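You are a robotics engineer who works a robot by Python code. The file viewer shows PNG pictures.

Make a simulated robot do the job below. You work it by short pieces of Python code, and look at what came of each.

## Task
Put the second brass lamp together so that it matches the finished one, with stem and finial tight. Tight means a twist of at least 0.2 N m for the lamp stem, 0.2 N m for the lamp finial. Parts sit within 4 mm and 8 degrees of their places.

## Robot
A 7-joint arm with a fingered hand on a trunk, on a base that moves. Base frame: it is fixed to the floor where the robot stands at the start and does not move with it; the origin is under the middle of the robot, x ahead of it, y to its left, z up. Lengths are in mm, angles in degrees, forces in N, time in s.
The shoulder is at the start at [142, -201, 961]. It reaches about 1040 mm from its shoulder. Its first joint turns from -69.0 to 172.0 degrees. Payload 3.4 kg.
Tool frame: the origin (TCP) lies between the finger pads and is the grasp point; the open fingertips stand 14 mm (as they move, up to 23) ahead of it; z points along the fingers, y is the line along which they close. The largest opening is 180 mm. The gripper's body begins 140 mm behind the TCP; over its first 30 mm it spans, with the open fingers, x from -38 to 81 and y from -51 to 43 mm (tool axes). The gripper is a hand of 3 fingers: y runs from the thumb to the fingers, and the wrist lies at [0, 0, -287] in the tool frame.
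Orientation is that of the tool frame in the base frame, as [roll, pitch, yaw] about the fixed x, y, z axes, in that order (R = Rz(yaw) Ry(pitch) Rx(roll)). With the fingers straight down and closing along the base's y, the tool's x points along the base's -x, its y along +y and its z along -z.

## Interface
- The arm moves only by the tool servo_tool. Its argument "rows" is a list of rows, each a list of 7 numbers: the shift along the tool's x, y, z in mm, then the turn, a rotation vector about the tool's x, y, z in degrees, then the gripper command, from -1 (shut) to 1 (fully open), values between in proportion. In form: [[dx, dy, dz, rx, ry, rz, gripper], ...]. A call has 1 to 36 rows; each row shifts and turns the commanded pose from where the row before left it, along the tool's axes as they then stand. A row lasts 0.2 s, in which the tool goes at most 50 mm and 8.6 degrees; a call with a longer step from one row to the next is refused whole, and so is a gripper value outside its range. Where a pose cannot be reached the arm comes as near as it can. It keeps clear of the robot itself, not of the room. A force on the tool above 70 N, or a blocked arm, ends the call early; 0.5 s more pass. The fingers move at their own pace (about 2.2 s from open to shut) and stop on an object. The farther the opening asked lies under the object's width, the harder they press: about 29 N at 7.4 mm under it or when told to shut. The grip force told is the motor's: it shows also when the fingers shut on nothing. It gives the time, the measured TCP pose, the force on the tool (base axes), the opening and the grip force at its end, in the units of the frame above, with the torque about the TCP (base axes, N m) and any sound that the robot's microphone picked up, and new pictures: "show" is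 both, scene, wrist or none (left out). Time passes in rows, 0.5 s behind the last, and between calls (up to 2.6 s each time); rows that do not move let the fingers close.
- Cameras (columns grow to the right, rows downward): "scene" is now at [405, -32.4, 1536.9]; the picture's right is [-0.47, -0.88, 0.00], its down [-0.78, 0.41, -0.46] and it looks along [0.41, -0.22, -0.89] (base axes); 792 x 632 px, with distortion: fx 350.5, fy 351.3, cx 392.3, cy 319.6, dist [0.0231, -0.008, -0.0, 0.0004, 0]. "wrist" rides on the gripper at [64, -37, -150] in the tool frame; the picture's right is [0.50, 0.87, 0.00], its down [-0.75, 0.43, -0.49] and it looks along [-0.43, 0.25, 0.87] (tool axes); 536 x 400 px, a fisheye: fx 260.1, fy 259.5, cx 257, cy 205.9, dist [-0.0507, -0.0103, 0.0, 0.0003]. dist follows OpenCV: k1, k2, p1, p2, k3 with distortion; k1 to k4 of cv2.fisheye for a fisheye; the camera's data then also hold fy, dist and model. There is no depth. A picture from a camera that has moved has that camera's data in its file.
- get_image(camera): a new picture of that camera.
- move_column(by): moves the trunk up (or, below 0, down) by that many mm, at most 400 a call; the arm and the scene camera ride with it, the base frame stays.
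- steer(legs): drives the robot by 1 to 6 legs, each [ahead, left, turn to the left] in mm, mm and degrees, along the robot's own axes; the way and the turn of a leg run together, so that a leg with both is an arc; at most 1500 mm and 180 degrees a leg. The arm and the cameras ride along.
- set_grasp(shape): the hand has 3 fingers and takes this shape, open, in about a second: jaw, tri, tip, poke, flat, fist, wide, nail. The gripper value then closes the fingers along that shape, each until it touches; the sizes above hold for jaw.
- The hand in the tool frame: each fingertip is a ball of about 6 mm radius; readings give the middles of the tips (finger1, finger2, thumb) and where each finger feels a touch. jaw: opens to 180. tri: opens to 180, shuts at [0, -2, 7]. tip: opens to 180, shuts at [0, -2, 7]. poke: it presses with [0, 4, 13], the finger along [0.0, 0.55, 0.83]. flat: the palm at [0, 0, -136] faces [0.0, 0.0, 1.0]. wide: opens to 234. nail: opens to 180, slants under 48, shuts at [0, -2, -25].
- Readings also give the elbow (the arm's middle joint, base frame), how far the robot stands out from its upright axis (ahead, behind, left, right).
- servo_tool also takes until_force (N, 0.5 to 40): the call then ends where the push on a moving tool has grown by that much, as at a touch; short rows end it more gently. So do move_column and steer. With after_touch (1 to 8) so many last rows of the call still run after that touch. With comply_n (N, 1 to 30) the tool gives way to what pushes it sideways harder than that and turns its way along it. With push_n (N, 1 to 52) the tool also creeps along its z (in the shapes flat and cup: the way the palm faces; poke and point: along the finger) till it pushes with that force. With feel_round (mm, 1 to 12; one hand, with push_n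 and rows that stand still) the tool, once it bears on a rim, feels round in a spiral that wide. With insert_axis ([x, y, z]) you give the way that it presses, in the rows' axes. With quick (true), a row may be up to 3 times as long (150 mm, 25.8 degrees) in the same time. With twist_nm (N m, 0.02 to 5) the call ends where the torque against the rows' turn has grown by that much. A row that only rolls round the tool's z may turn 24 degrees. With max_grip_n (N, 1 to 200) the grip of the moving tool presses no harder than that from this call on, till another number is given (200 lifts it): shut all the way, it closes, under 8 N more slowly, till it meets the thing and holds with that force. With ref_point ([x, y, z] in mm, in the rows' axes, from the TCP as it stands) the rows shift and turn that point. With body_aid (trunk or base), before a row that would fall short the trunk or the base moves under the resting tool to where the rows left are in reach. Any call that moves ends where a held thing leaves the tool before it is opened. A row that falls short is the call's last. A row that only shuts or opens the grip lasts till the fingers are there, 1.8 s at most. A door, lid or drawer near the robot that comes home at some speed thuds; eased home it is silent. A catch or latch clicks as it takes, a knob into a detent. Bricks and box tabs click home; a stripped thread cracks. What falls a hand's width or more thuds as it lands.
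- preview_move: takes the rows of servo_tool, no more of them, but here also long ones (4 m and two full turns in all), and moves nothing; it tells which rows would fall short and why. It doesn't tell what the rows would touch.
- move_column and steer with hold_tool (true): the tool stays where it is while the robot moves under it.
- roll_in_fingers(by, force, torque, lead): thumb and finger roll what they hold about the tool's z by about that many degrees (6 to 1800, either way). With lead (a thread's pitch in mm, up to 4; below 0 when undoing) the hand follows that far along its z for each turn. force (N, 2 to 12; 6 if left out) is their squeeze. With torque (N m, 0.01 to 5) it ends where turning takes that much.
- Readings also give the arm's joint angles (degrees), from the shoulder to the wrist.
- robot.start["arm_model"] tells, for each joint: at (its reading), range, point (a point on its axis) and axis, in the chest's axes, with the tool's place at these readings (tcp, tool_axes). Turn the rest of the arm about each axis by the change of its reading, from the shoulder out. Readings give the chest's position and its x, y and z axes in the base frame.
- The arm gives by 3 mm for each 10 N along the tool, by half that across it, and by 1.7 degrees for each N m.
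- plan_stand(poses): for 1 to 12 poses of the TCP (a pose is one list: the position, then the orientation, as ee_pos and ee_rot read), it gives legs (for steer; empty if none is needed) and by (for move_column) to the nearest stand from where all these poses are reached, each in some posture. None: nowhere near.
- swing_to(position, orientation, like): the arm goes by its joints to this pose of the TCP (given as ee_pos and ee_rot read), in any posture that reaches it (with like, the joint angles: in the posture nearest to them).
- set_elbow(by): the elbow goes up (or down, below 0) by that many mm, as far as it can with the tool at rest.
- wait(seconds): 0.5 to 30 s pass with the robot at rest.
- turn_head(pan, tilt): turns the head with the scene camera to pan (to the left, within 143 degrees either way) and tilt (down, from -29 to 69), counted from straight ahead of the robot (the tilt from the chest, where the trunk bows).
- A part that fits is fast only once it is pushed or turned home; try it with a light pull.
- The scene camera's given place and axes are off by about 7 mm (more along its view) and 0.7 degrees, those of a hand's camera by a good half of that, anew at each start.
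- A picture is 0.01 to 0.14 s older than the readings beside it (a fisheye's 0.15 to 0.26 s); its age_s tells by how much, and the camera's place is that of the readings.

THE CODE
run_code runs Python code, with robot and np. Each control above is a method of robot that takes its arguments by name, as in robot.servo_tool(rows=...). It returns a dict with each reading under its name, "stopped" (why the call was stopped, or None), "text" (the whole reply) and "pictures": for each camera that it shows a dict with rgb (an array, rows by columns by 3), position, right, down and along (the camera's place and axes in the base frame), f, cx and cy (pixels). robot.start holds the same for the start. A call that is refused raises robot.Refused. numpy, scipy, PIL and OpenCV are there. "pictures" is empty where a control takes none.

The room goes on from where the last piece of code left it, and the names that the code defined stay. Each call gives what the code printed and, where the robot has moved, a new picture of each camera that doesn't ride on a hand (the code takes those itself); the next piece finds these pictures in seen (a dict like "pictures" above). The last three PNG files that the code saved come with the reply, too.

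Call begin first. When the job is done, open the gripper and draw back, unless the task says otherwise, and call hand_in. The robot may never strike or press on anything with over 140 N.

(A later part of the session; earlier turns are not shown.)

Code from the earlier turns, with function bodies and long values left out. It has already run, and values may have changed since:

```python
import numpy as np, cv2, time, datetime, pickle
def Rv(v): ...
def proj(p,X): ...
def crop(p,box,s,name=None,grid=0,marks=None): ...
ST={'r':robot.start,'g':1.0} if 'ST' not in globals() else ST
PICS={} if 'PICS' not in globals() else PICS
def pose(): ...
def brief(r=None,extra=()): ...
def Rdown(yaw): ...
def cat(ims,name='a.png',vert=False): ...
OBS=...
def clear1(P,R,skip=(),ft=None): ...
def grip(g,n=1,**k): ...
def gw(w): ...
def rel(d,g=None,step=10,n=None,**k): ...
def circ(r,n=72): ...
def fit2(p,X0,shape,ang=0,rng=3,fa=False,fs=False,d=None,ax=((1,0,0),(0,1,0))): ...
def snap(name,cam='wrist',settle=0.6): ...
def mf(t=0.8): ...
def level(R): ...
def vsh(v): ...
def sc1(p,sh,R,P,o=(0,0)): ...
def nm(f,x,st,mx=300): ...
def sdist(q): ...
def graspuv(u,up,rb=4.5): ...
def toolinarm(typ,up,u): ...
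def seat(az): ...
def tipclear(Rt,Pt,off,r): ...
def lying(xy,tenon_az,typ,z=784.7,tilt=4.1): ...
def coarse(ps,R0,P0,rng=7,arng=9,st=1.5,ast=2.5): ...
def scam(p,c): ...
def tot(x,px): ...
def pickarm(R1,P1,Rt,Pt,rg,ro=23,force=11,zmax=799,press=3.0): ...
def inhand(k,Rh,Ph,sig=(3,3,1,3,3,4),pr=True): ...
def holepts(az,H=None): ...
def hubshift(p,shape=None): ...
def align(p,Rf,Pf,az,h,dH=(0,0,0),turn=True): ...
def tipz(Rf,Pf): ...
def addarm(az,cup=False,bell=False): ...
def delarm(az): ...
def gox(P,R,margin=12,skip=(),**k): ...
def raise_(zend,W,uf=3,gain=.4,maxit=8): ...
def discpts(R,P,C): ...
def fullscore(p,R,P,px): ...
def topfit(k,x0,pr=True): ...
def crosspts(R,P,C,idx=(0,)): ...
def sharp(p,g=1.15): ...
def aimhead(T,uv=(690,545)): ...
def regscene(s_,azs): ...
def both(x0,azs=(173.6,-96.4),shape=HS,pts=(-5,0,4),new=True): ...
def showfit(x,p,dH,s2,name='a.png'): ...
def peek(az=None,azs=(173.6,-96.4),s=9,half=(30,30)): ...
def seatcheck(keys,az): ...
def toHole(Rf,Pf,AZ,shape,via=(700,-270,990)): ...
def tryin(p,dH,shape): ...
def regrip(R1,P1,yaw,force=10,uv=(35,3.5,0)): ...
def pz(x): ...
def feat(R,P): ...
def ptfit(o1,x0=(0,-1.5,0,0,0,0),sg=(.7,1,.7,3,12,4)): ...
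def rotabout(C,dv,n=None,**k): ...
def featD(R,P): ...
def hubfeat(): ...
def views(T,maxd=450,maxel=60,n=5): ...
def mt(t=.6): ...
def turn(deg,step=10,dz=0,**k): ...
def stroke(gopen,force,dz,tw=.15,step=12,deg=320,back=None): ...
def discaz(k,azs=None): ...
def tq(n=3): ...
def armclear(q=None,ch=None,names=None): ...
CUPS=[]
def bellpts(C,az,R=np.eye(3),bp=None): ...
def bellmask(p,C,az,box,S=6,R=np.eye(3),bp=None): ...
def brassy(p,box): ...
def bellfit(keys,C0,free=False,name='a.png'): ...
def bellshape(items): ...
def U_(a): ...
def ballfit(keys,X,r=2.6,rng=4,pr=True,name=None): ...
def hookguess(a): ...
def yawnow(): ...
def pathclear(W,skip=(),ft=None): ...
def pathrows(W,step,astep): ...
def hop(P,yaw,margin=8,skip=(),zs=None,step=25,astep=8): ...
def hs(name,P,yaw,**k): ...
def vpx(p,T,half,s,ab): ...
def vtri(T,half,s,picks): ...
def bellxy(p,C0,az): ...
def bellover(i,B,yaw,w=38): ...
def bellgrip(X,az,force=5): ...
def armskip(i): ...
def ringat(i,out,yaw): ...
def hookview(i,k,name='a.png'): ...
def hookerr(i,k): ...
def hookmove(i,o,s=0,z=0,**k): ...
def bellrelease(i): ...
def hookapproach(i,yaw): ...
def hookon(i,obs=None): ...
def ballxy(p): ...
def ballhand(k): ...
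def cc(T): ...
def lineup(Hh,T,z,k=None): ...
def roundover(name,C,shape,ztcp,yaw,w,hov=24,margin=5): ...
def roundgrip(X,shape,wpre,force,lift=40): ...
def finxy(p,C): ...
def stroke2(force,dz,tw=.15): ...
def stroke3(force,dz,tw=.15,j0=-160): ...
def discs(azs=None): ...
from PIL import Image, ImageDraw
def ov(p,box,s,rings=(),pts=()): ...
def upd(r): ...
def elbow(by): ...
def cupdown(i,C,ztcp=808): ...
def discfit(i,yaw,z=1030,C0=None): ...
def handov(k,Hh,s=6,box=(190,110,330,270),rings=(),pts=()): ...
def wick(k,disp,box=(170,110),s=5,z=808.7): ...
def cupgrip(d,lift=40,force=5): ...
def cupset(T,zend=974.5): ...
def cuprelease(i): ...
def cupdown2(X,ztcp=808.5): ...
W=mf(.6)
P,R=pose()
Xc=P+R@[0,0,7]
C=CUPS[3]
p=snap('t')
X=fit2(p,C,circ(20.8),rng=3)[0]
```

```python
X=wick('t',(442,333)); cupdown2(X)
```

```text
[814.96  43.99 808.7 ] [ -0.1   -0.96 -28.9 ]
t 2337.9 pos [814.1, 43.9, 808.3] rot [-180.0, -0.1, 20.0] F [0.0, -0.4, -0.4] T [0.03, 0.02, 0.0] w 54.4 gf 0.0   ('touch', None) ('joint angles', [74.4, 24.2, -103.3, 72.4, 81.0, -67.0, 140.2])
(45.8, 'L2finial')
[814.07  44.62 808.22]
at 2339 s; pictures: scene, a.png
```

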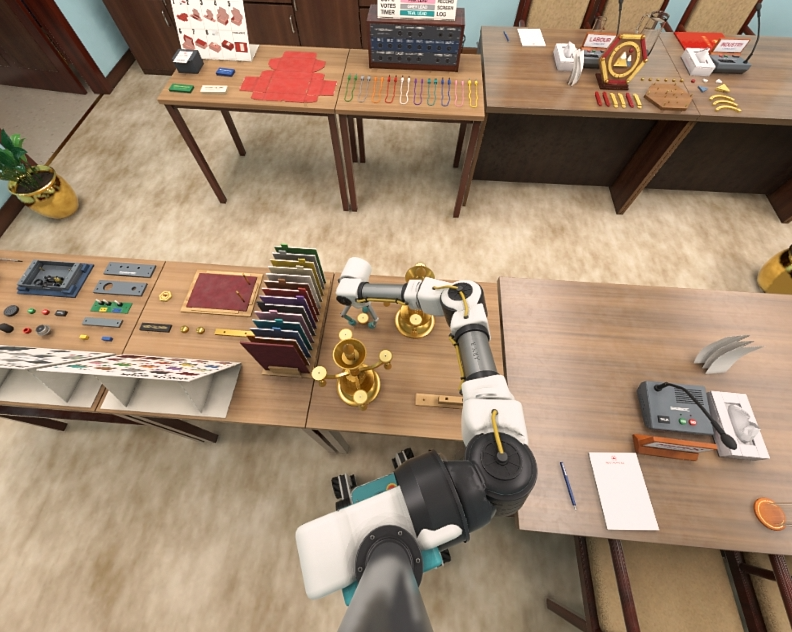

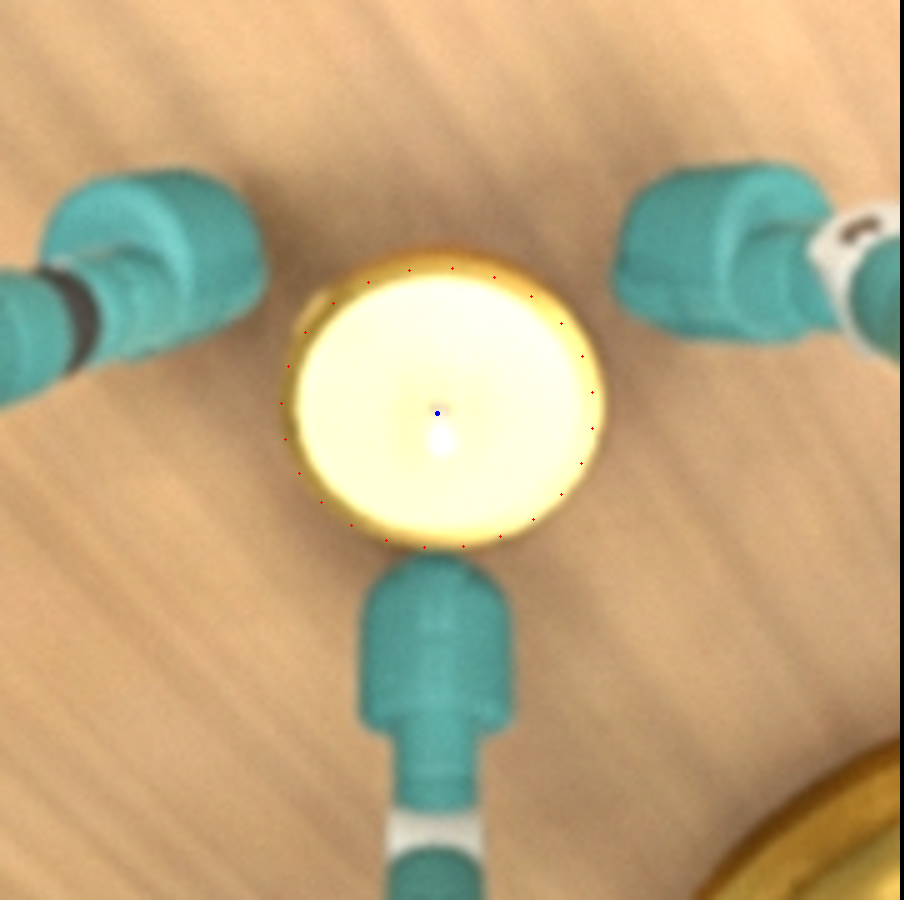

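```python
X=wick('g0',(440,408)); P0,R0=PICS['g0']['tcp']; print(X-P0)
z0=cupgrip(X-P0); OBS.pop('cup3',None)
if ST['r']['width']<30: raise Exception('grip')
P,R=pose(); gox([P[0],P[1],1035],R,margin=10); gox([P[0],P[1],1035],Rdown(113),margin=10)
D1=discfit(1,113,C0=[827,-50,948.5])
brief(extra=('touch','joint angles')); print(armclear())
Hh=np.array([0,0,z0-809.3])
cat([handov('g2',Hh,5),handov('d1',Hh,5,rings=[(D1,10.5)],pts=[D1+[0,0,10],D1])],'a.png')
```

```text
[0.76 0.43 0.48]
t 2342.1 pos [816.2, 44.5, 808.4] rot [-179.9, -0.1, 20.0] F [0.0, 0.3, 0.3] T [0.0, 0.02, 0.02] w 36.1 gf 5.2   ('touch', [[17.0, 10.1, 4.5], [-16.3, 9.4, 5.1], [-0.3, -20.2, 5.9]]) ('fingertips', [[20.4, 12.1, 7.0], [-19.4, 12.1, 7.0], [-0.3, -24.1, 7.0]]) ('mean force', [-0.23, -0.07, -0.12])
t 2344.8 pos [816.5, 43.1, 848.1] rot [-179.9, -0.1, 20.0] F [0.5, 1.0, -0.6] T [0.01, 0.01, 0.0] w 35.1 gf 4.8   ('touch', [[16.6, 10.0, 6.6], [-15.7, 10.8, 5.9], [0.2, -19.9, 4.5]])
[ 0.   -0.46 -0.68] z0 808.4076831265238
disc [827.78 -52.64 948.5 ] (np.float64(6.336936069859399), np.float64(1.0)) [ 835.51  -59.11 1029.44]
t 2353.1 pos [834.8, -60.2, 1028.8] rot [180.0, 0.0, 113.5] F [-0.1, -0.1, -1.3] T [0.01, 0.01, 0.0] w 34.7 gf 5.2   ('touch', [[18.0, 8.9, 4.4], [-16.0, 9.2, 5.6], [0.3, -20.5, 6.9]]) ('joint angles', [89.2, 42.4, -93.6, 90.9, 88.7, -85.7, 43.5])
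(137.6, 'L2finial')
at 2353 s; pictures: scene, a.png
```

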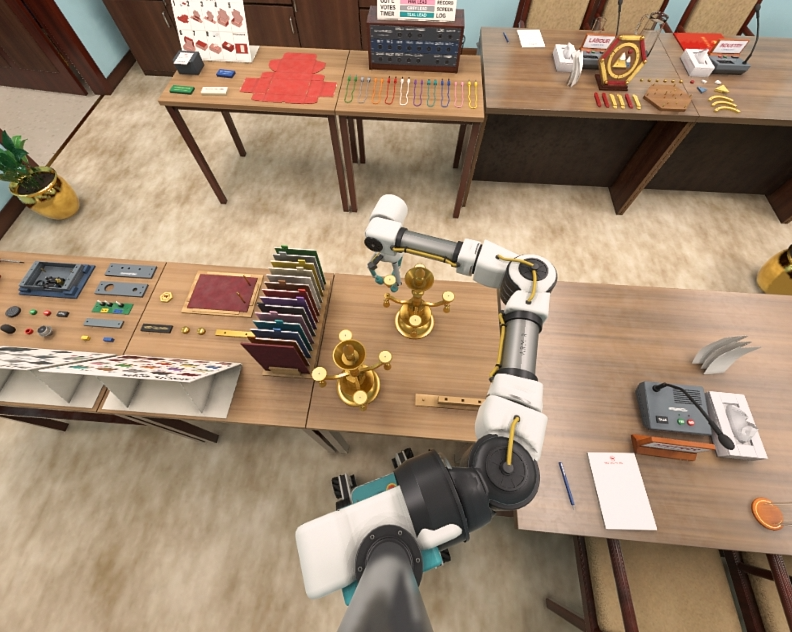

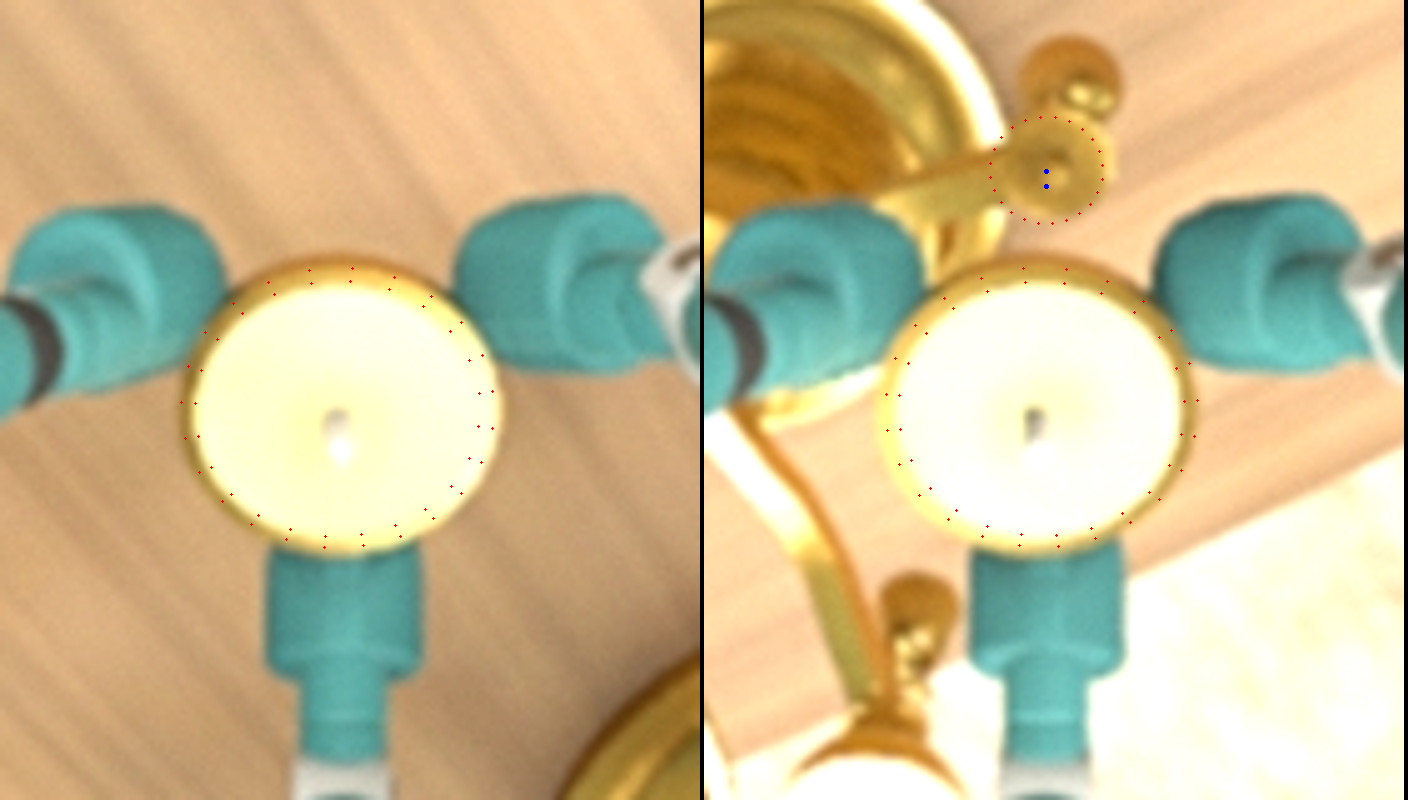

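```python
Hh=np.array([-0.4,0,-0.9])
Dm=wick('d1',(354,165),box=(190,110),z=948.5); print(Dm)
cat([ov(PICS['d1'],(235,120,285,170),14,[(Dm,10.5)],[Dm,Dm+[0,0,10]])],'a.png')
```

```text
[828.08 -50.2  948.5 ]
at 2353 s; pictures: a.png
```

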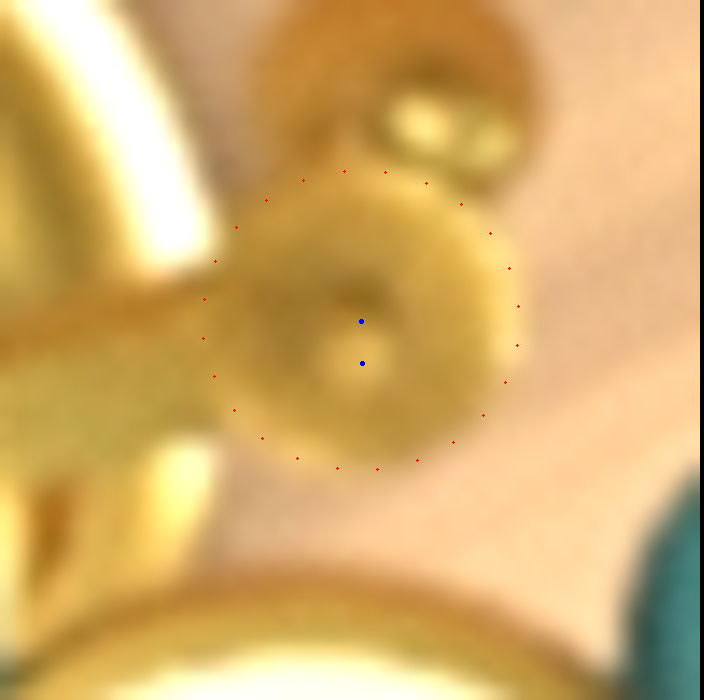

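```python
cupset(Dm,zend=974.8)
```

```text
t 2355.8 pos [829.0, -50.6, 993.4] rot [180.0, 0.0, 113.4] F [0.3, 0.4, -0.1] T [-0.01, -0.06, 0.02] w 33.9 gf 5.1  
W [-0.06 -0.11 -0.76]
t 2359.9 pos [829.0, -49.5, 974.0] rot [180.0, 0.0, 113.4] F [-0.3, 0.3, 1.7] T [-0.02, 0.02, -0.04] w 33.4 gf 5.1   ('touch', [[14.7, 8.7, 5.3], [-15.7, 10.0, 5.1], [0.5, -19.9, 5.7]])
F [0.04 0.24 1.18] [829.  -49.4 973.6] (89.7, 'L2finial')
at 2361 s; pictures: scene, a.png
```

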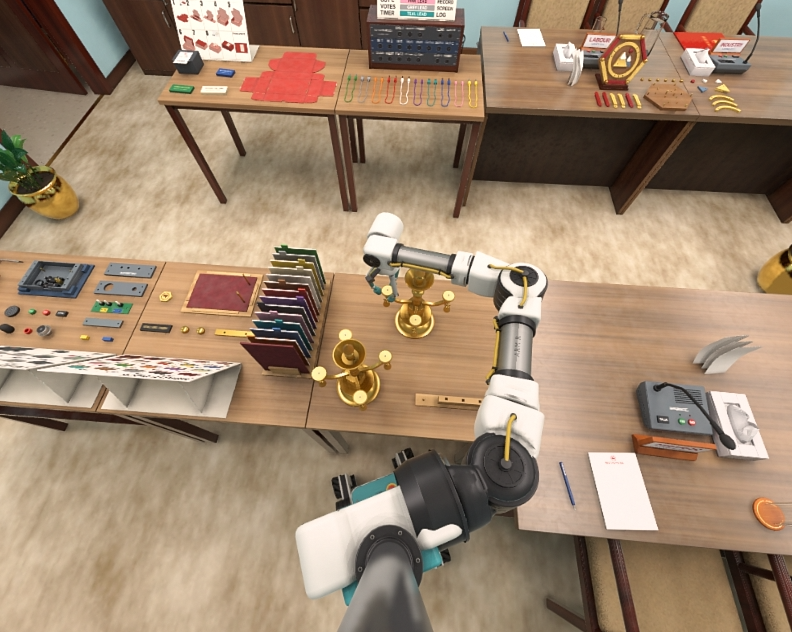

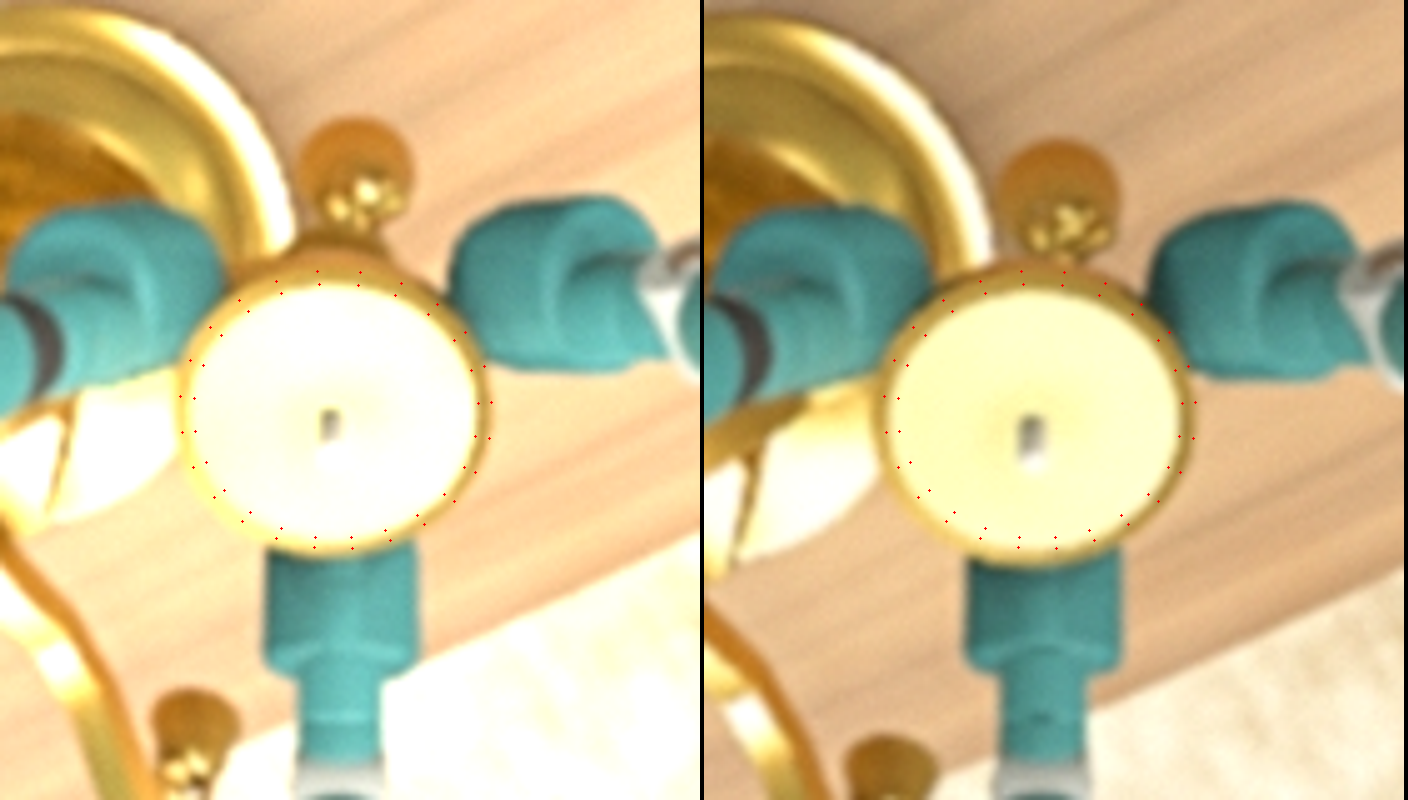

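```python
cuprelease(1)
OBS['L2cup1']=(828.3,-50,22,945,990)
P,R=pose(); gox([P[0],P[1],1035],R,margin=5); gox([850,50,1035],R,margin=10); brief(extra=('joint angles',))
print({k:tuple(round(float(x),1) for x in v) for k,v in OBS.items() if k.startswith('L') and 'bar' not in k})
```

```text
t 2362.3 pos [829.0, -49.4, 973.6] rot [180.0, 0.0, 113.4] F [0.3, -0.2, 0.2] T [0.01, -0.01, 0.01] w 53.4 gf 0.0   ('touch', None)
t 2365.0 pos [829.5, -50.1, 1013.0] rot [179.9, 0.0, 113.5] F [-0.1, 0.3, -1.1] T [0.01, 0.01, 0.02] w 53.7 gf 0.1   ('touch', None)
t 2367.8 pos [849.6, 49.3, 1033.0] rot [-179.9, 0.1, 113.4] F [0.0, 0.2, 0.7] T [0.03, -0.02, 0.01] w 53.7 gf 0.1   ('joint angles', [87.3, 27.0, -89.4, 76.7, 87.2, -88.8, 44.6])
{'L1core': (569.0, 59.0, 50.0, 770.0, 1130.0), 'L1foot': (569.0, 59.0, 78.0, 770.0, 870.0), 'L2foot': (814.5, -150.0, 76.0, 770.0, 824.0), 'L2post': (814.5, -150.0, 9.0, 770.0, 926.0), 'L2pan': (814.3, -150.0, 58.0, 830.0, 853.0), 'L2collar': (814.0, -150.0, 25.0, 840.0, 886.0), 'L2hub': (814.0, -150.0, 33.0, 878.0, 913.0), 'L1cup0': (600.1, -36.6, 25.0, 945.0, 996.0), 'L1bell0': (602.1, -42.8, 17.0, 884.0, 945.0), 'L1cup1': (664.6, 90.1, 25.0, 945.0, 996.0), 'L1bell1': (670.8, 92.1, 17.0, 884.0, 945.0), 'L1cup2': (537.9, 154.6, 25.0, 945.0, 996.0), 'L1bell2': (535.9, 160.8, 17.0, 884.0, 945.0), 'L1cup3': (473.4, 27.9, 25.0, 945.0, 996.0), 'L1bell3': (467.2, 25.9, 17.0, 884.0, 945.0), 'L2stem': (813.6, -150.7, 15.0, 910.0, 983.0), 'L2rod': (813.6, -150.7, 5.0, 910.0, 1075.0), 'L2ball': (814.3, -150.2, 21.0, 980.0, 1004.0), 'L2trumpet': (814.5, -150.2, 22.0, 1000.0, 1043.0), 'L2bowl': (814.9, -150.0, 46.0, 1040.0, 1068.0), 'L2finial': (814.7, -150.1, 16.0, 1060.0, 1129.0), 'L2cup0': (916.0, -163.6, 22.0, 945.0, 990.0), 'L2cup3': (802.0, -250.7, 22.0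, 945.0, 990.0), 'L2cup2': (714.3, -136.2, 22.0, 945.0, 990.0), 'L2cup1': (828.3, -50.0, 22.0, 945.0, 990.0)}
at 2368 s; pictures: scene, a.png
```

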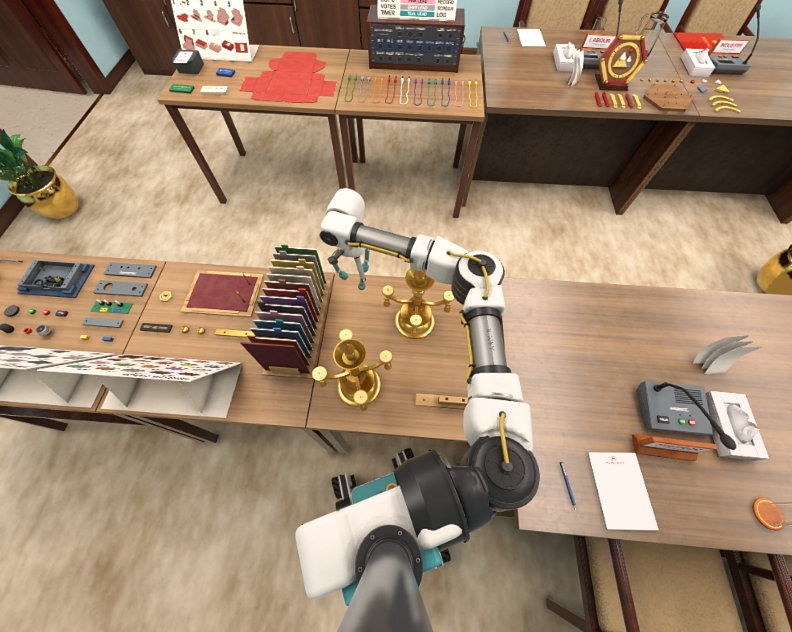

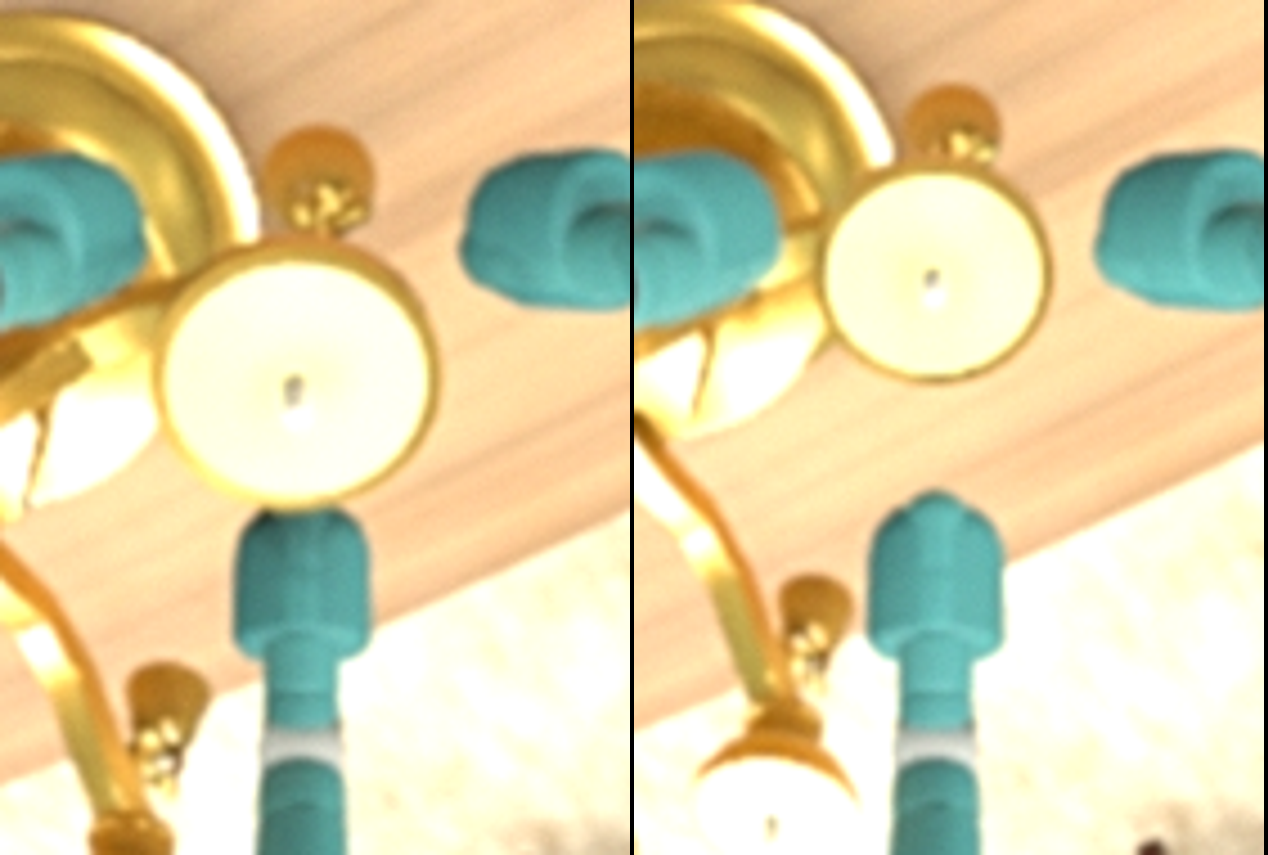

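```python
grip(gw(10),3)
gox([800,40,1110],Rdown(60),margin=20); gox([742,13,1110],Rdown(20),margin=20); print(armclear()); snap('z0')
Z25=Rv(np.cross([0,0,1.],U_(50))*25); Rz=Z25@Rdown(20)
def campose(Cm,R): return np.array(Cm,float)-R@[64,-37,-150]
for n,zc in (('z1',1200),('z2',1130)):
    Pz=campose([815,99,zc],Rz); print(Pz,clear1(Pz,Rz))
    gox(Pz,Rz,margin=20); brief(extra=('joint angles',)); print(armclear()); snap(n)
cat([crop(sharp(PICS[k]),(0,0,536,400),1.5) for k in ('z0','z1')],'a.png'); crop(sharp(PICS['z2']),(0,0,536,400),2.4,'b.png')
```

```text
(220.9, 'L2finial')
[ 731.22   -0.91 1095.3 ] (95.7, 'L1core')
t 2375.6 pos [731.8, -1.0, 1094.2] rot [167.0, 21.7, 17.6] F [0.2, -0.4, 0.0] T [-0.02, -0.01, 0.01] w 9.8 gf 0.1   ('joint angles', [89.8, 24.8, -90.1, 81.8, 100.9, -112.2, 147.4])
(200.0, 'L2finial')
[ 731.22   -0.91 1025.3 ] (59.0, 'L1cup1')
t 2377.4 pos [730.7, -1.1, 1023.4] rot [166.6, 21.5, 17.6] F [-0.5, 0.1, -1.6] T [0.04, 0.04, -0.01] w 9.8 gf 0.0   ('joint angles', [89.5, 23.2, -101.9, 80.5, 101.7, -100.8, 145.3])
(169.9, 'L1core')
at 2378 s; pictures: scene, a.png, b.png
```

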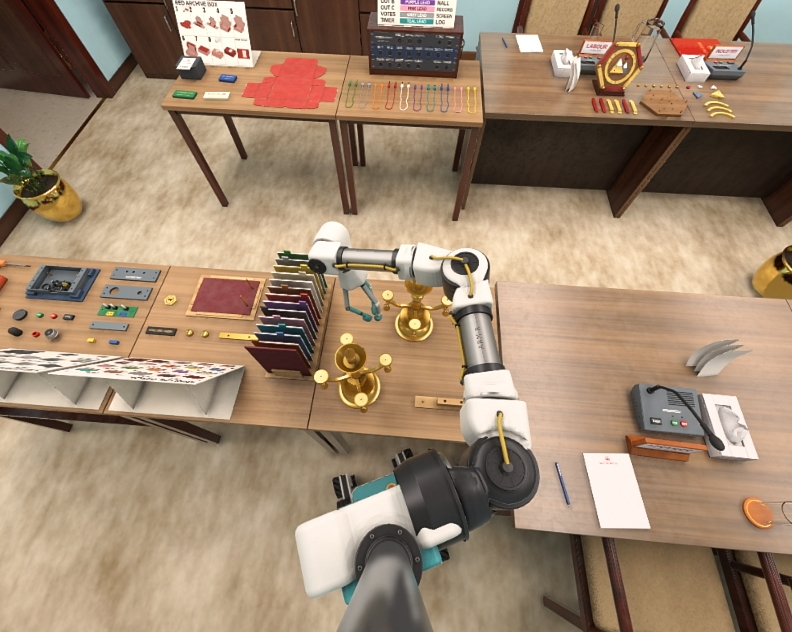

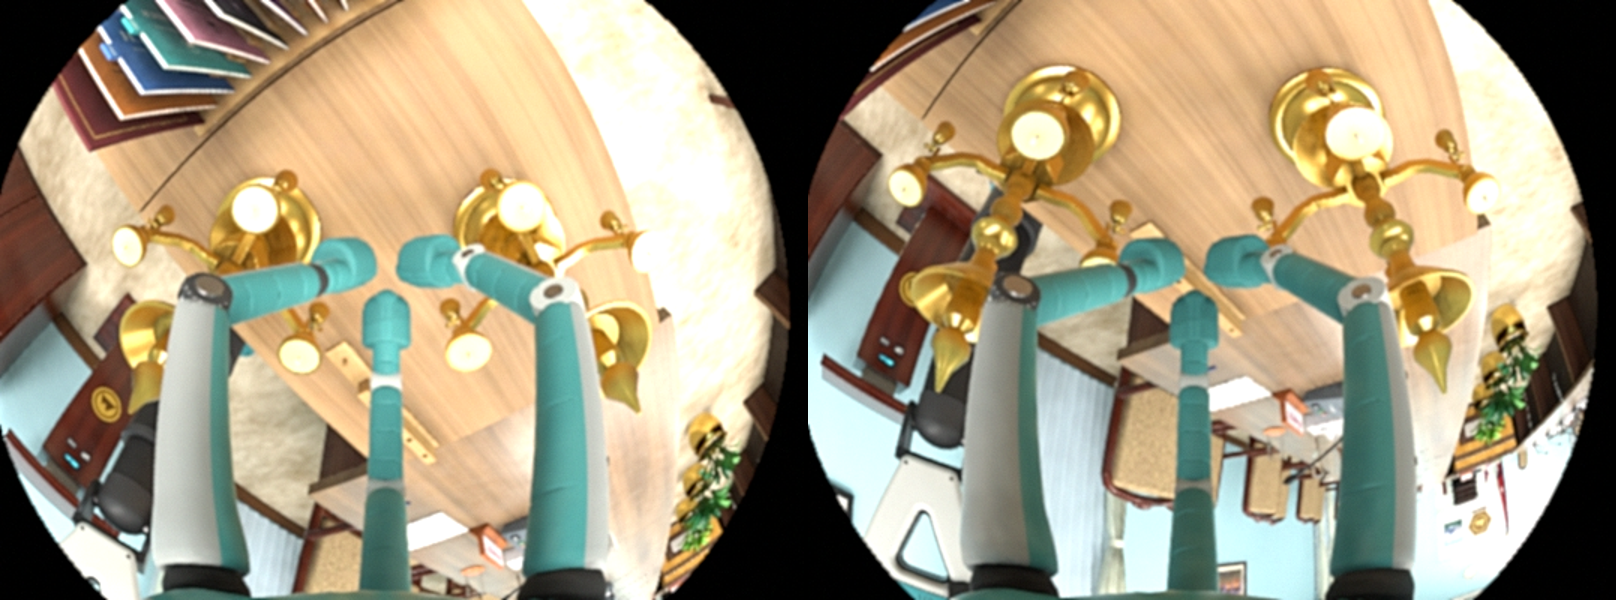

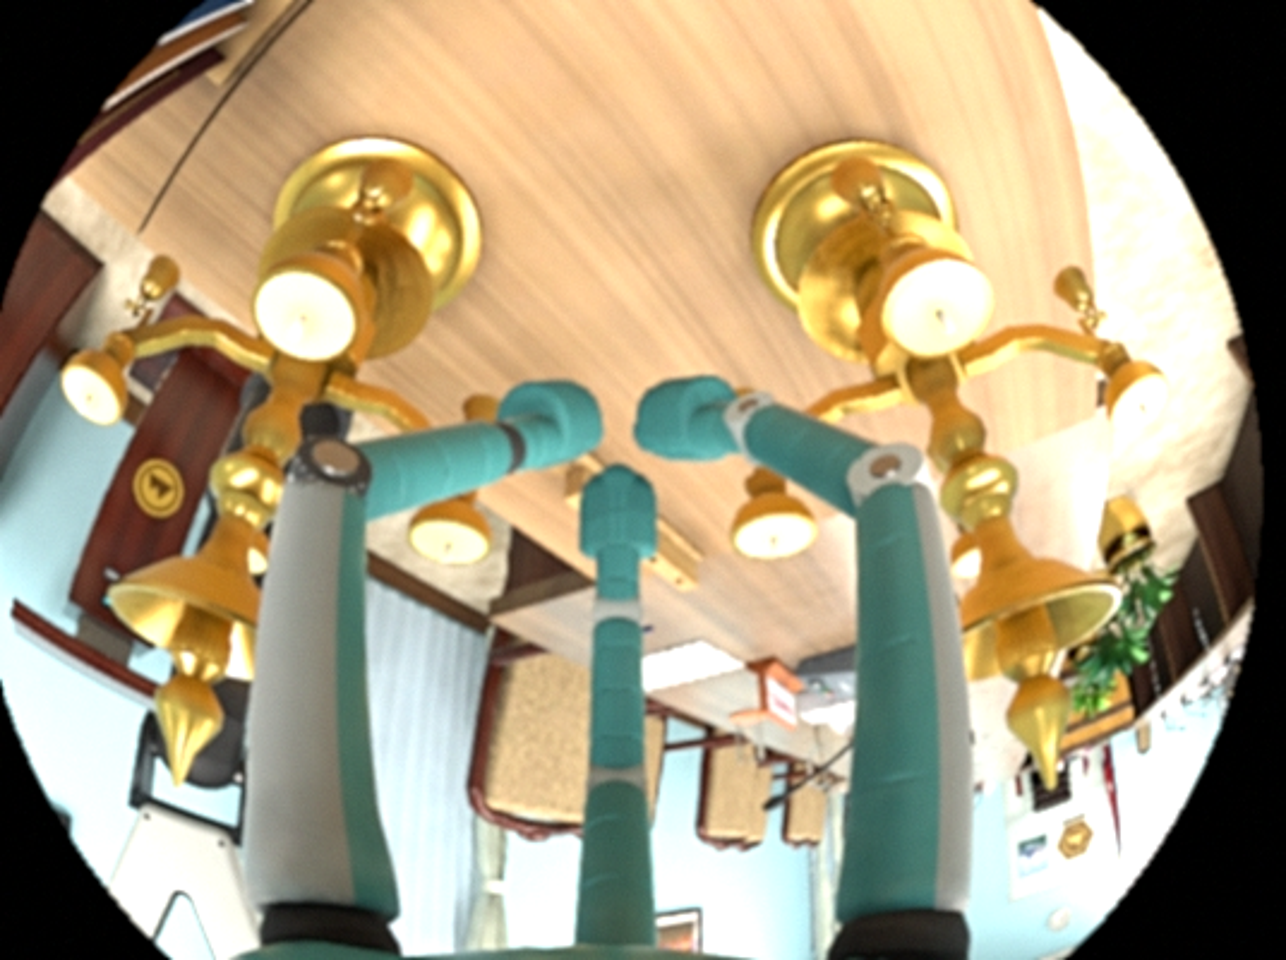

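```python
def elev(p,AXY,z0,z1,hw,s=3):
    # picture resampled on the upright plane through the lamp's axis that faces the camera
    import cv2
    v=np.array([AXY[0],AXY[1],0])-p['position']; v[2]=0; v/=np.linalg.norm(v); rt=np.array([v[1],-v[0],0])
    a=np.arange(-hw,hw,1/s); z=np.arange(z1,z0,-1/s); A_,Z_=np.meshgrid(a,z)
    X=np.array([AXY[0],AXY[1],0])+A_.reshape(-1,1)*rt+Z_.reshape(-1,1)*[0,0,1]
    u=proj(p,X).reshape(len(z),len(a),2).astype('float32')
    im=Image.fromarray(cv2.remap(np.ascontiguousarray(p['rgb']),u[...,0],u[...,1],cv2.INTER_CUBIC)); d=ImageDraw.Draw(im)
    for zz in range(int(np.ceil(z0/20)*20),int(z1),20):
        y=(z1-zz)*s; d.line([0,y,12,y],fill=(0,0,255)); d.text((14,y-5),str(zz),fill=(0,0,255))
        for x in range(50,im.width,12): d.point((x,y),fill=(255,0,0))
    return im
A1=(569,59); A2=(814.7,-150.1)
cat([elev(PICS['z2'],A1,890,1140,60,4),elev(PICS['z2'],A2,890,1140,60,4)],'a.png')
cat([elev(PICS['z1'],A1,890,1140,60,4),elev(PICS['z1'],A2,890,1140,60,4)],'b.png')
```

```text
at 2378 s; pictures: a.png, b.png
```

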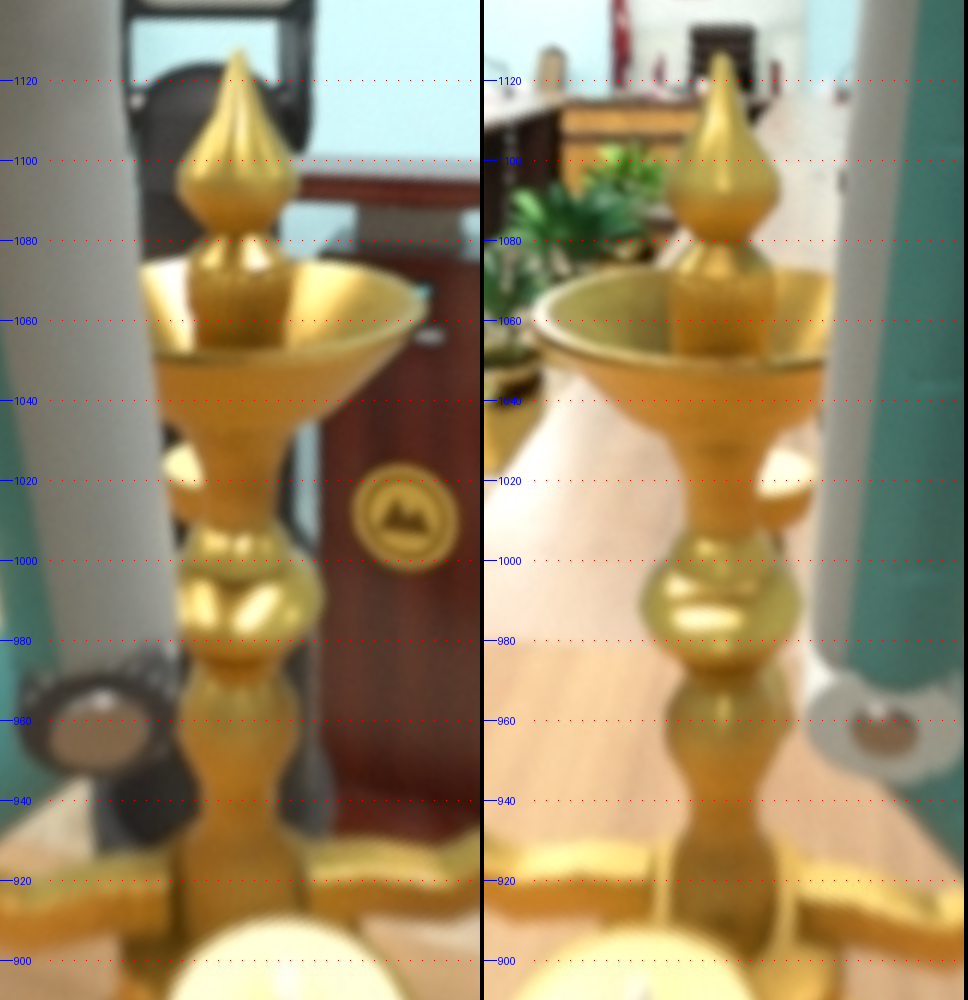

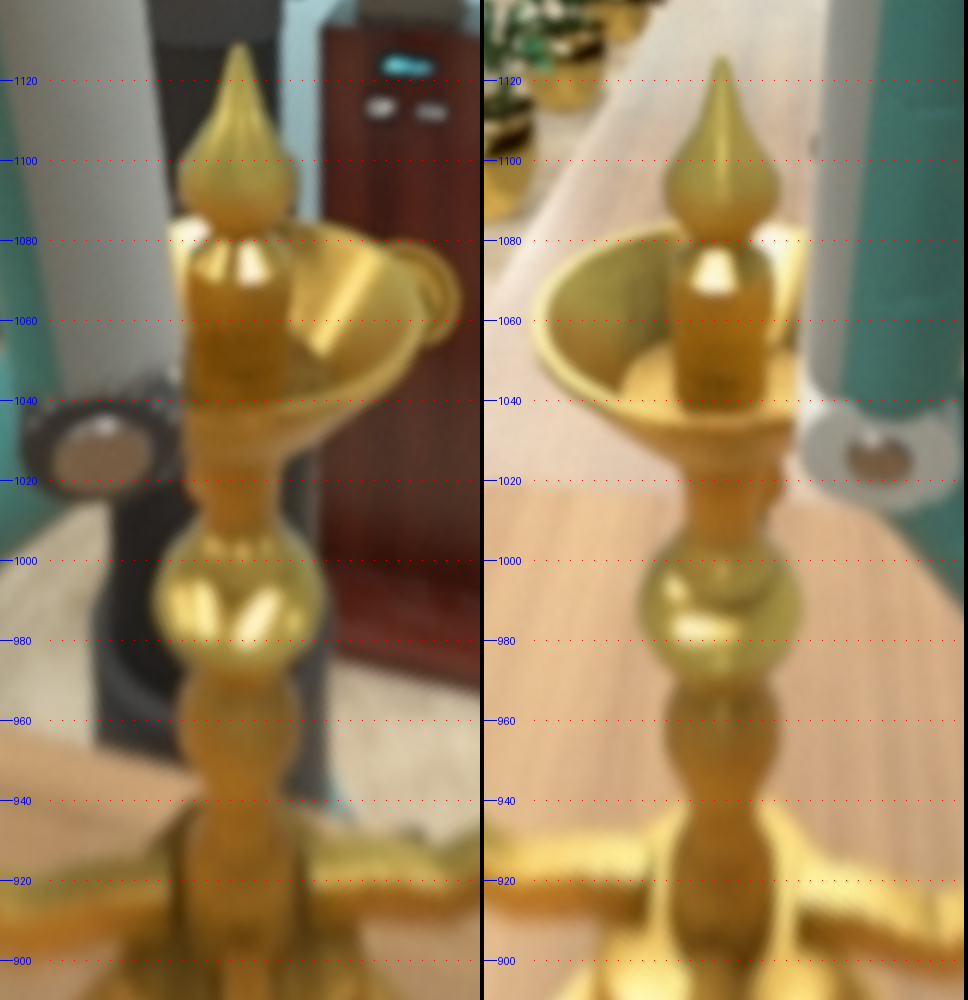

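```python
Z35=Rv(np.cross([0,0,1.],U_(50))*35); Rz2=Z35@Rdown(20)
Pz=campose([832,119,1030],Rz2); print(Pz,clear1(Pz,Rz2))
Pm=campose([832,119,1080],Rz2)
gox(Pm,Rz2,margin=20); print(armclear()); brief(extra=('joint angles',)); snap('z3')
gox(Pz,Rz2,margin=20,until_force=4); print(armclear()); brief(extra=('joint angles','touch')); snap('z4')
cat([elev(PICS['z4'],A1,740,1020,135,2.9),elev(PICS['z4'],A2,740,1020,135,2.9)],'a.png')
crop(sharp(PICS['z4']),(0,0,536,400),2.4,'b.png')
```

```text
[737.8    6.68 949.53] (42.3, 'L1cup1')
(140.4, 'L1core')
t 2379.0 pos [737.6, 7.5, 999.6] rot [160.5, 29.6, 14.6] F [0.6, 0.8, -0.5] T [0.02, 0.04, -0.02] w 9.8 gf 0.1   ('joint angles', [86.4, 10.8, -106.6, 58.4, 105.1, -107.2, 135.8])
(105.8, 'L1core')
t 2382.1 pos [738.4, 4.9, 950.7] rot [160.7, 29.8, 14.6] F [1.0, -0.2, 0.2] T [0.0, 0.02, -0.03] w 9.8 gf 0.0   ('joint angles', [81.6, 8.6, -107.0, 53.1, 102.0, -104.4, 133.3]) ('touch', None)
at 2383 s; pictures: scene, a.png, b.png
```

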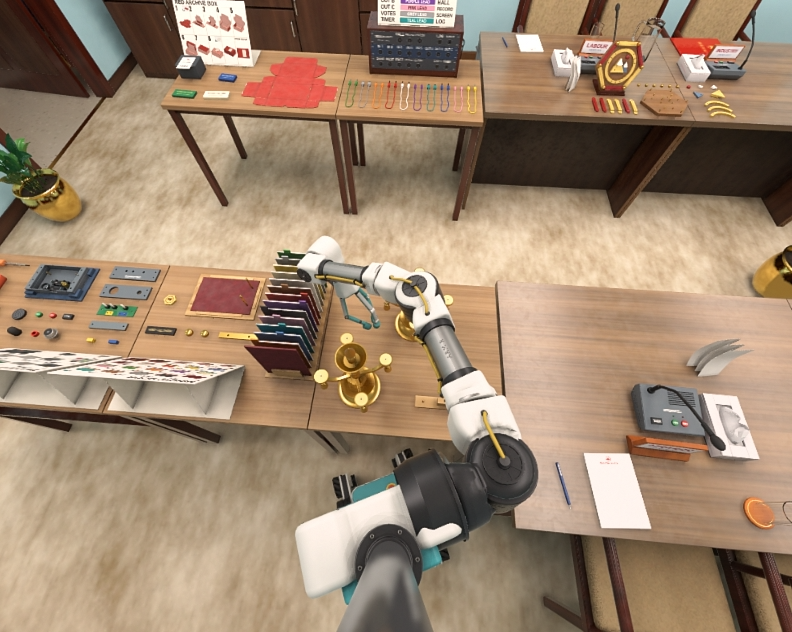

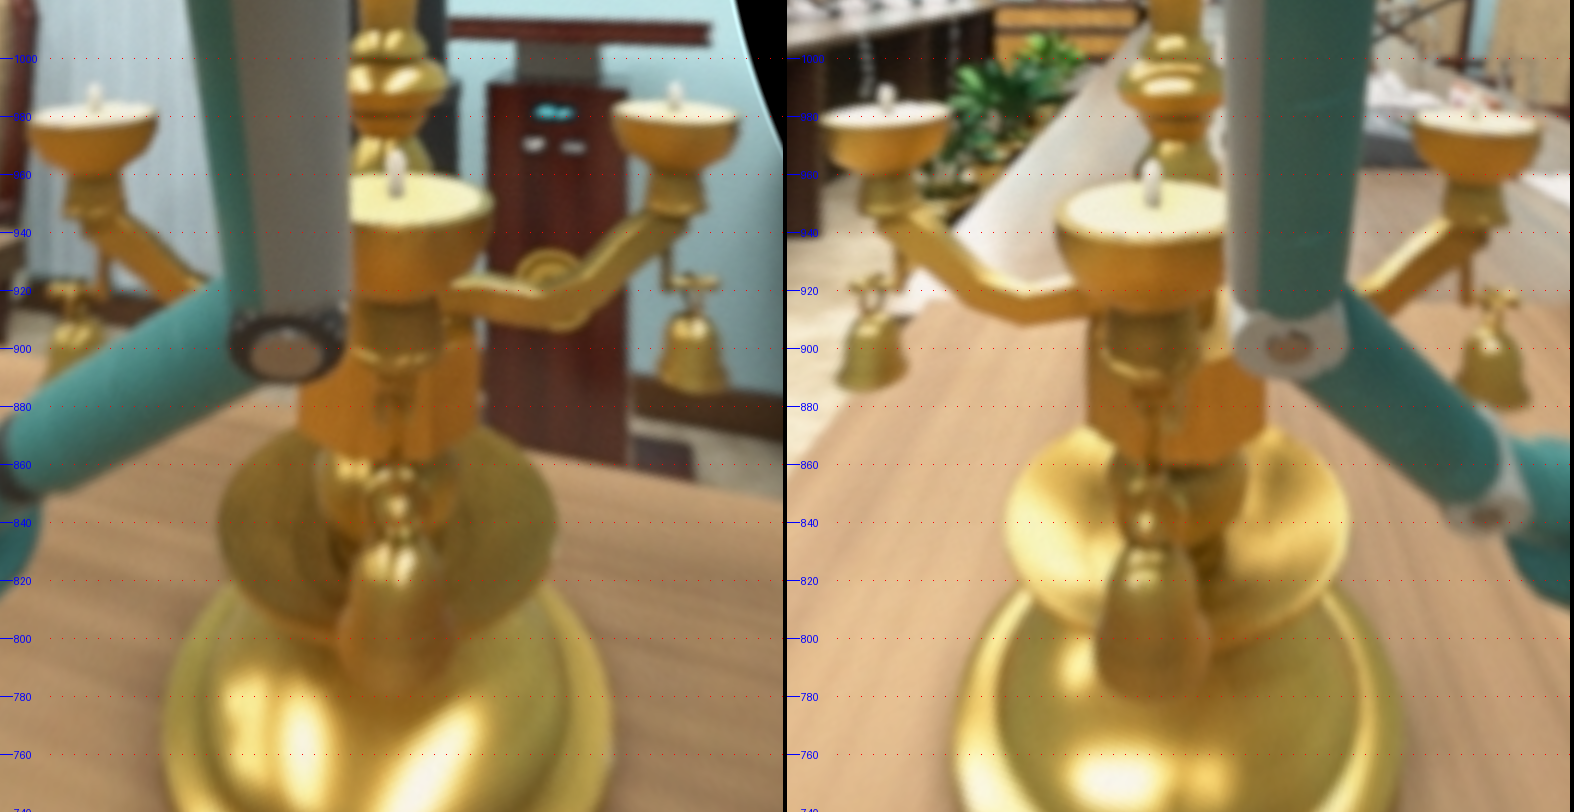

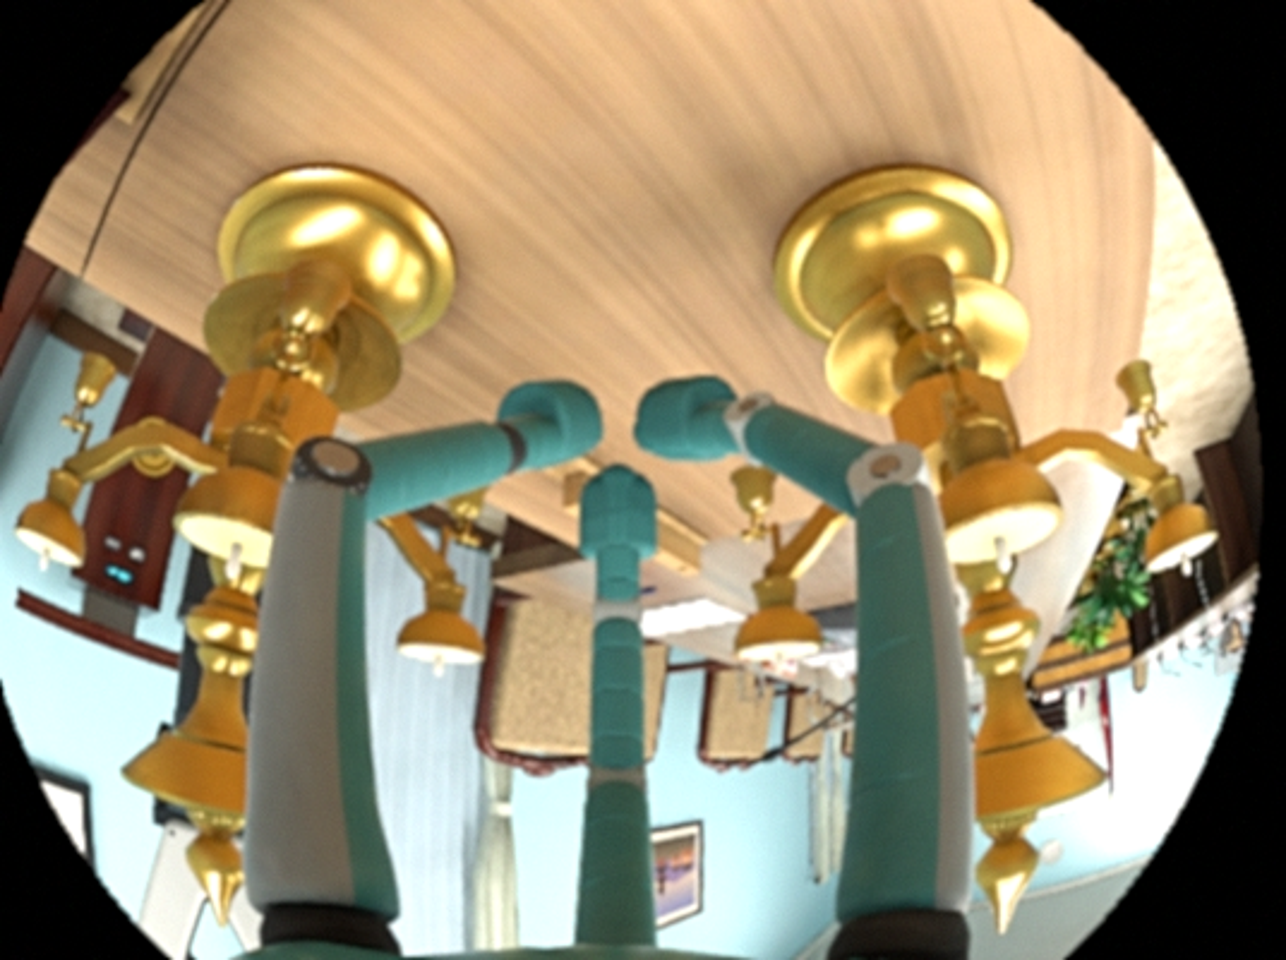

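```python
gox(Pm,Rz2,margin=20); gox(campose([815,99,1200],Rz),Rz,margin=20); gox([742,13,1110],Rdown(20),margin=20)
gox([695,-50,1110],Rdown(100),margin=20); gox([665,-170,1110],Rdown(180),margin=20); print(armclear()); brief(extra=('joint angles',))
gox([700,-300,1080],Rdown(200),margin=20); brief(extra=('joint angles',))
Zr=Rv(np.cross([0,0,1.],U_(245))*25); Rr=Zr@Rdown(215)
Pr=np.array([770,-345,980.]); print(clear1(Pr,Rr))
gox([770,-345,1060],Rr,margin=20); gox(Pr,Rr,margin=20); brief(extra=('joint angles','elbow')); print(armclear()); p=snap('z5')
crop(sharp(p),(0,0,536,400),2.4,'b.png'); cat([elev(p,(802,-250.7),860,1010,45,6)],'a.png')
```

```text
(243.7, 'L2finial')
t 2392.4 pos [664.4, -169.7, 1110.3] rot [-179.9, 0.0, 179.9] F [-0.5, 0.6, -0.3] T [-0.04, 0.01, 0.0] w 9.8 gf 0.1   ('joint angles', [104.0, 69.3, -96.5, 130.5, 97.6, -92.0, -10.4])
t 2394.0 pos [701.1, -300.0, 1080.0] rot [179.8, -0.1, -159.9] F [0.1, -0.1, -1.6] T [-0.03, 0.04, 0.0] w 9.8 gf 0.1   ('joint angles', [98.9, 82.7, -95.8, 123.4, 92.4, -91.9, -51.0])
(44.6, 'L2cup3')
t 2396.9 pos [769.5, -345.7, 979.7] rot [166.8, 21.5, -147.2] F [-0.6, -0.5, 0.5] T [0.02, -0.03, 0.02] w 9.8 gf 0.0   ('joint angles', [87.2, 90.7, -100.6, 107.9, 99.9, -55.9, -95.1]) ('elbow', [382.0, -573.8, 1344.6])
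(261.6, 'L2cup3')
at 2397 s; pictures: scene, b.png, a.png
```

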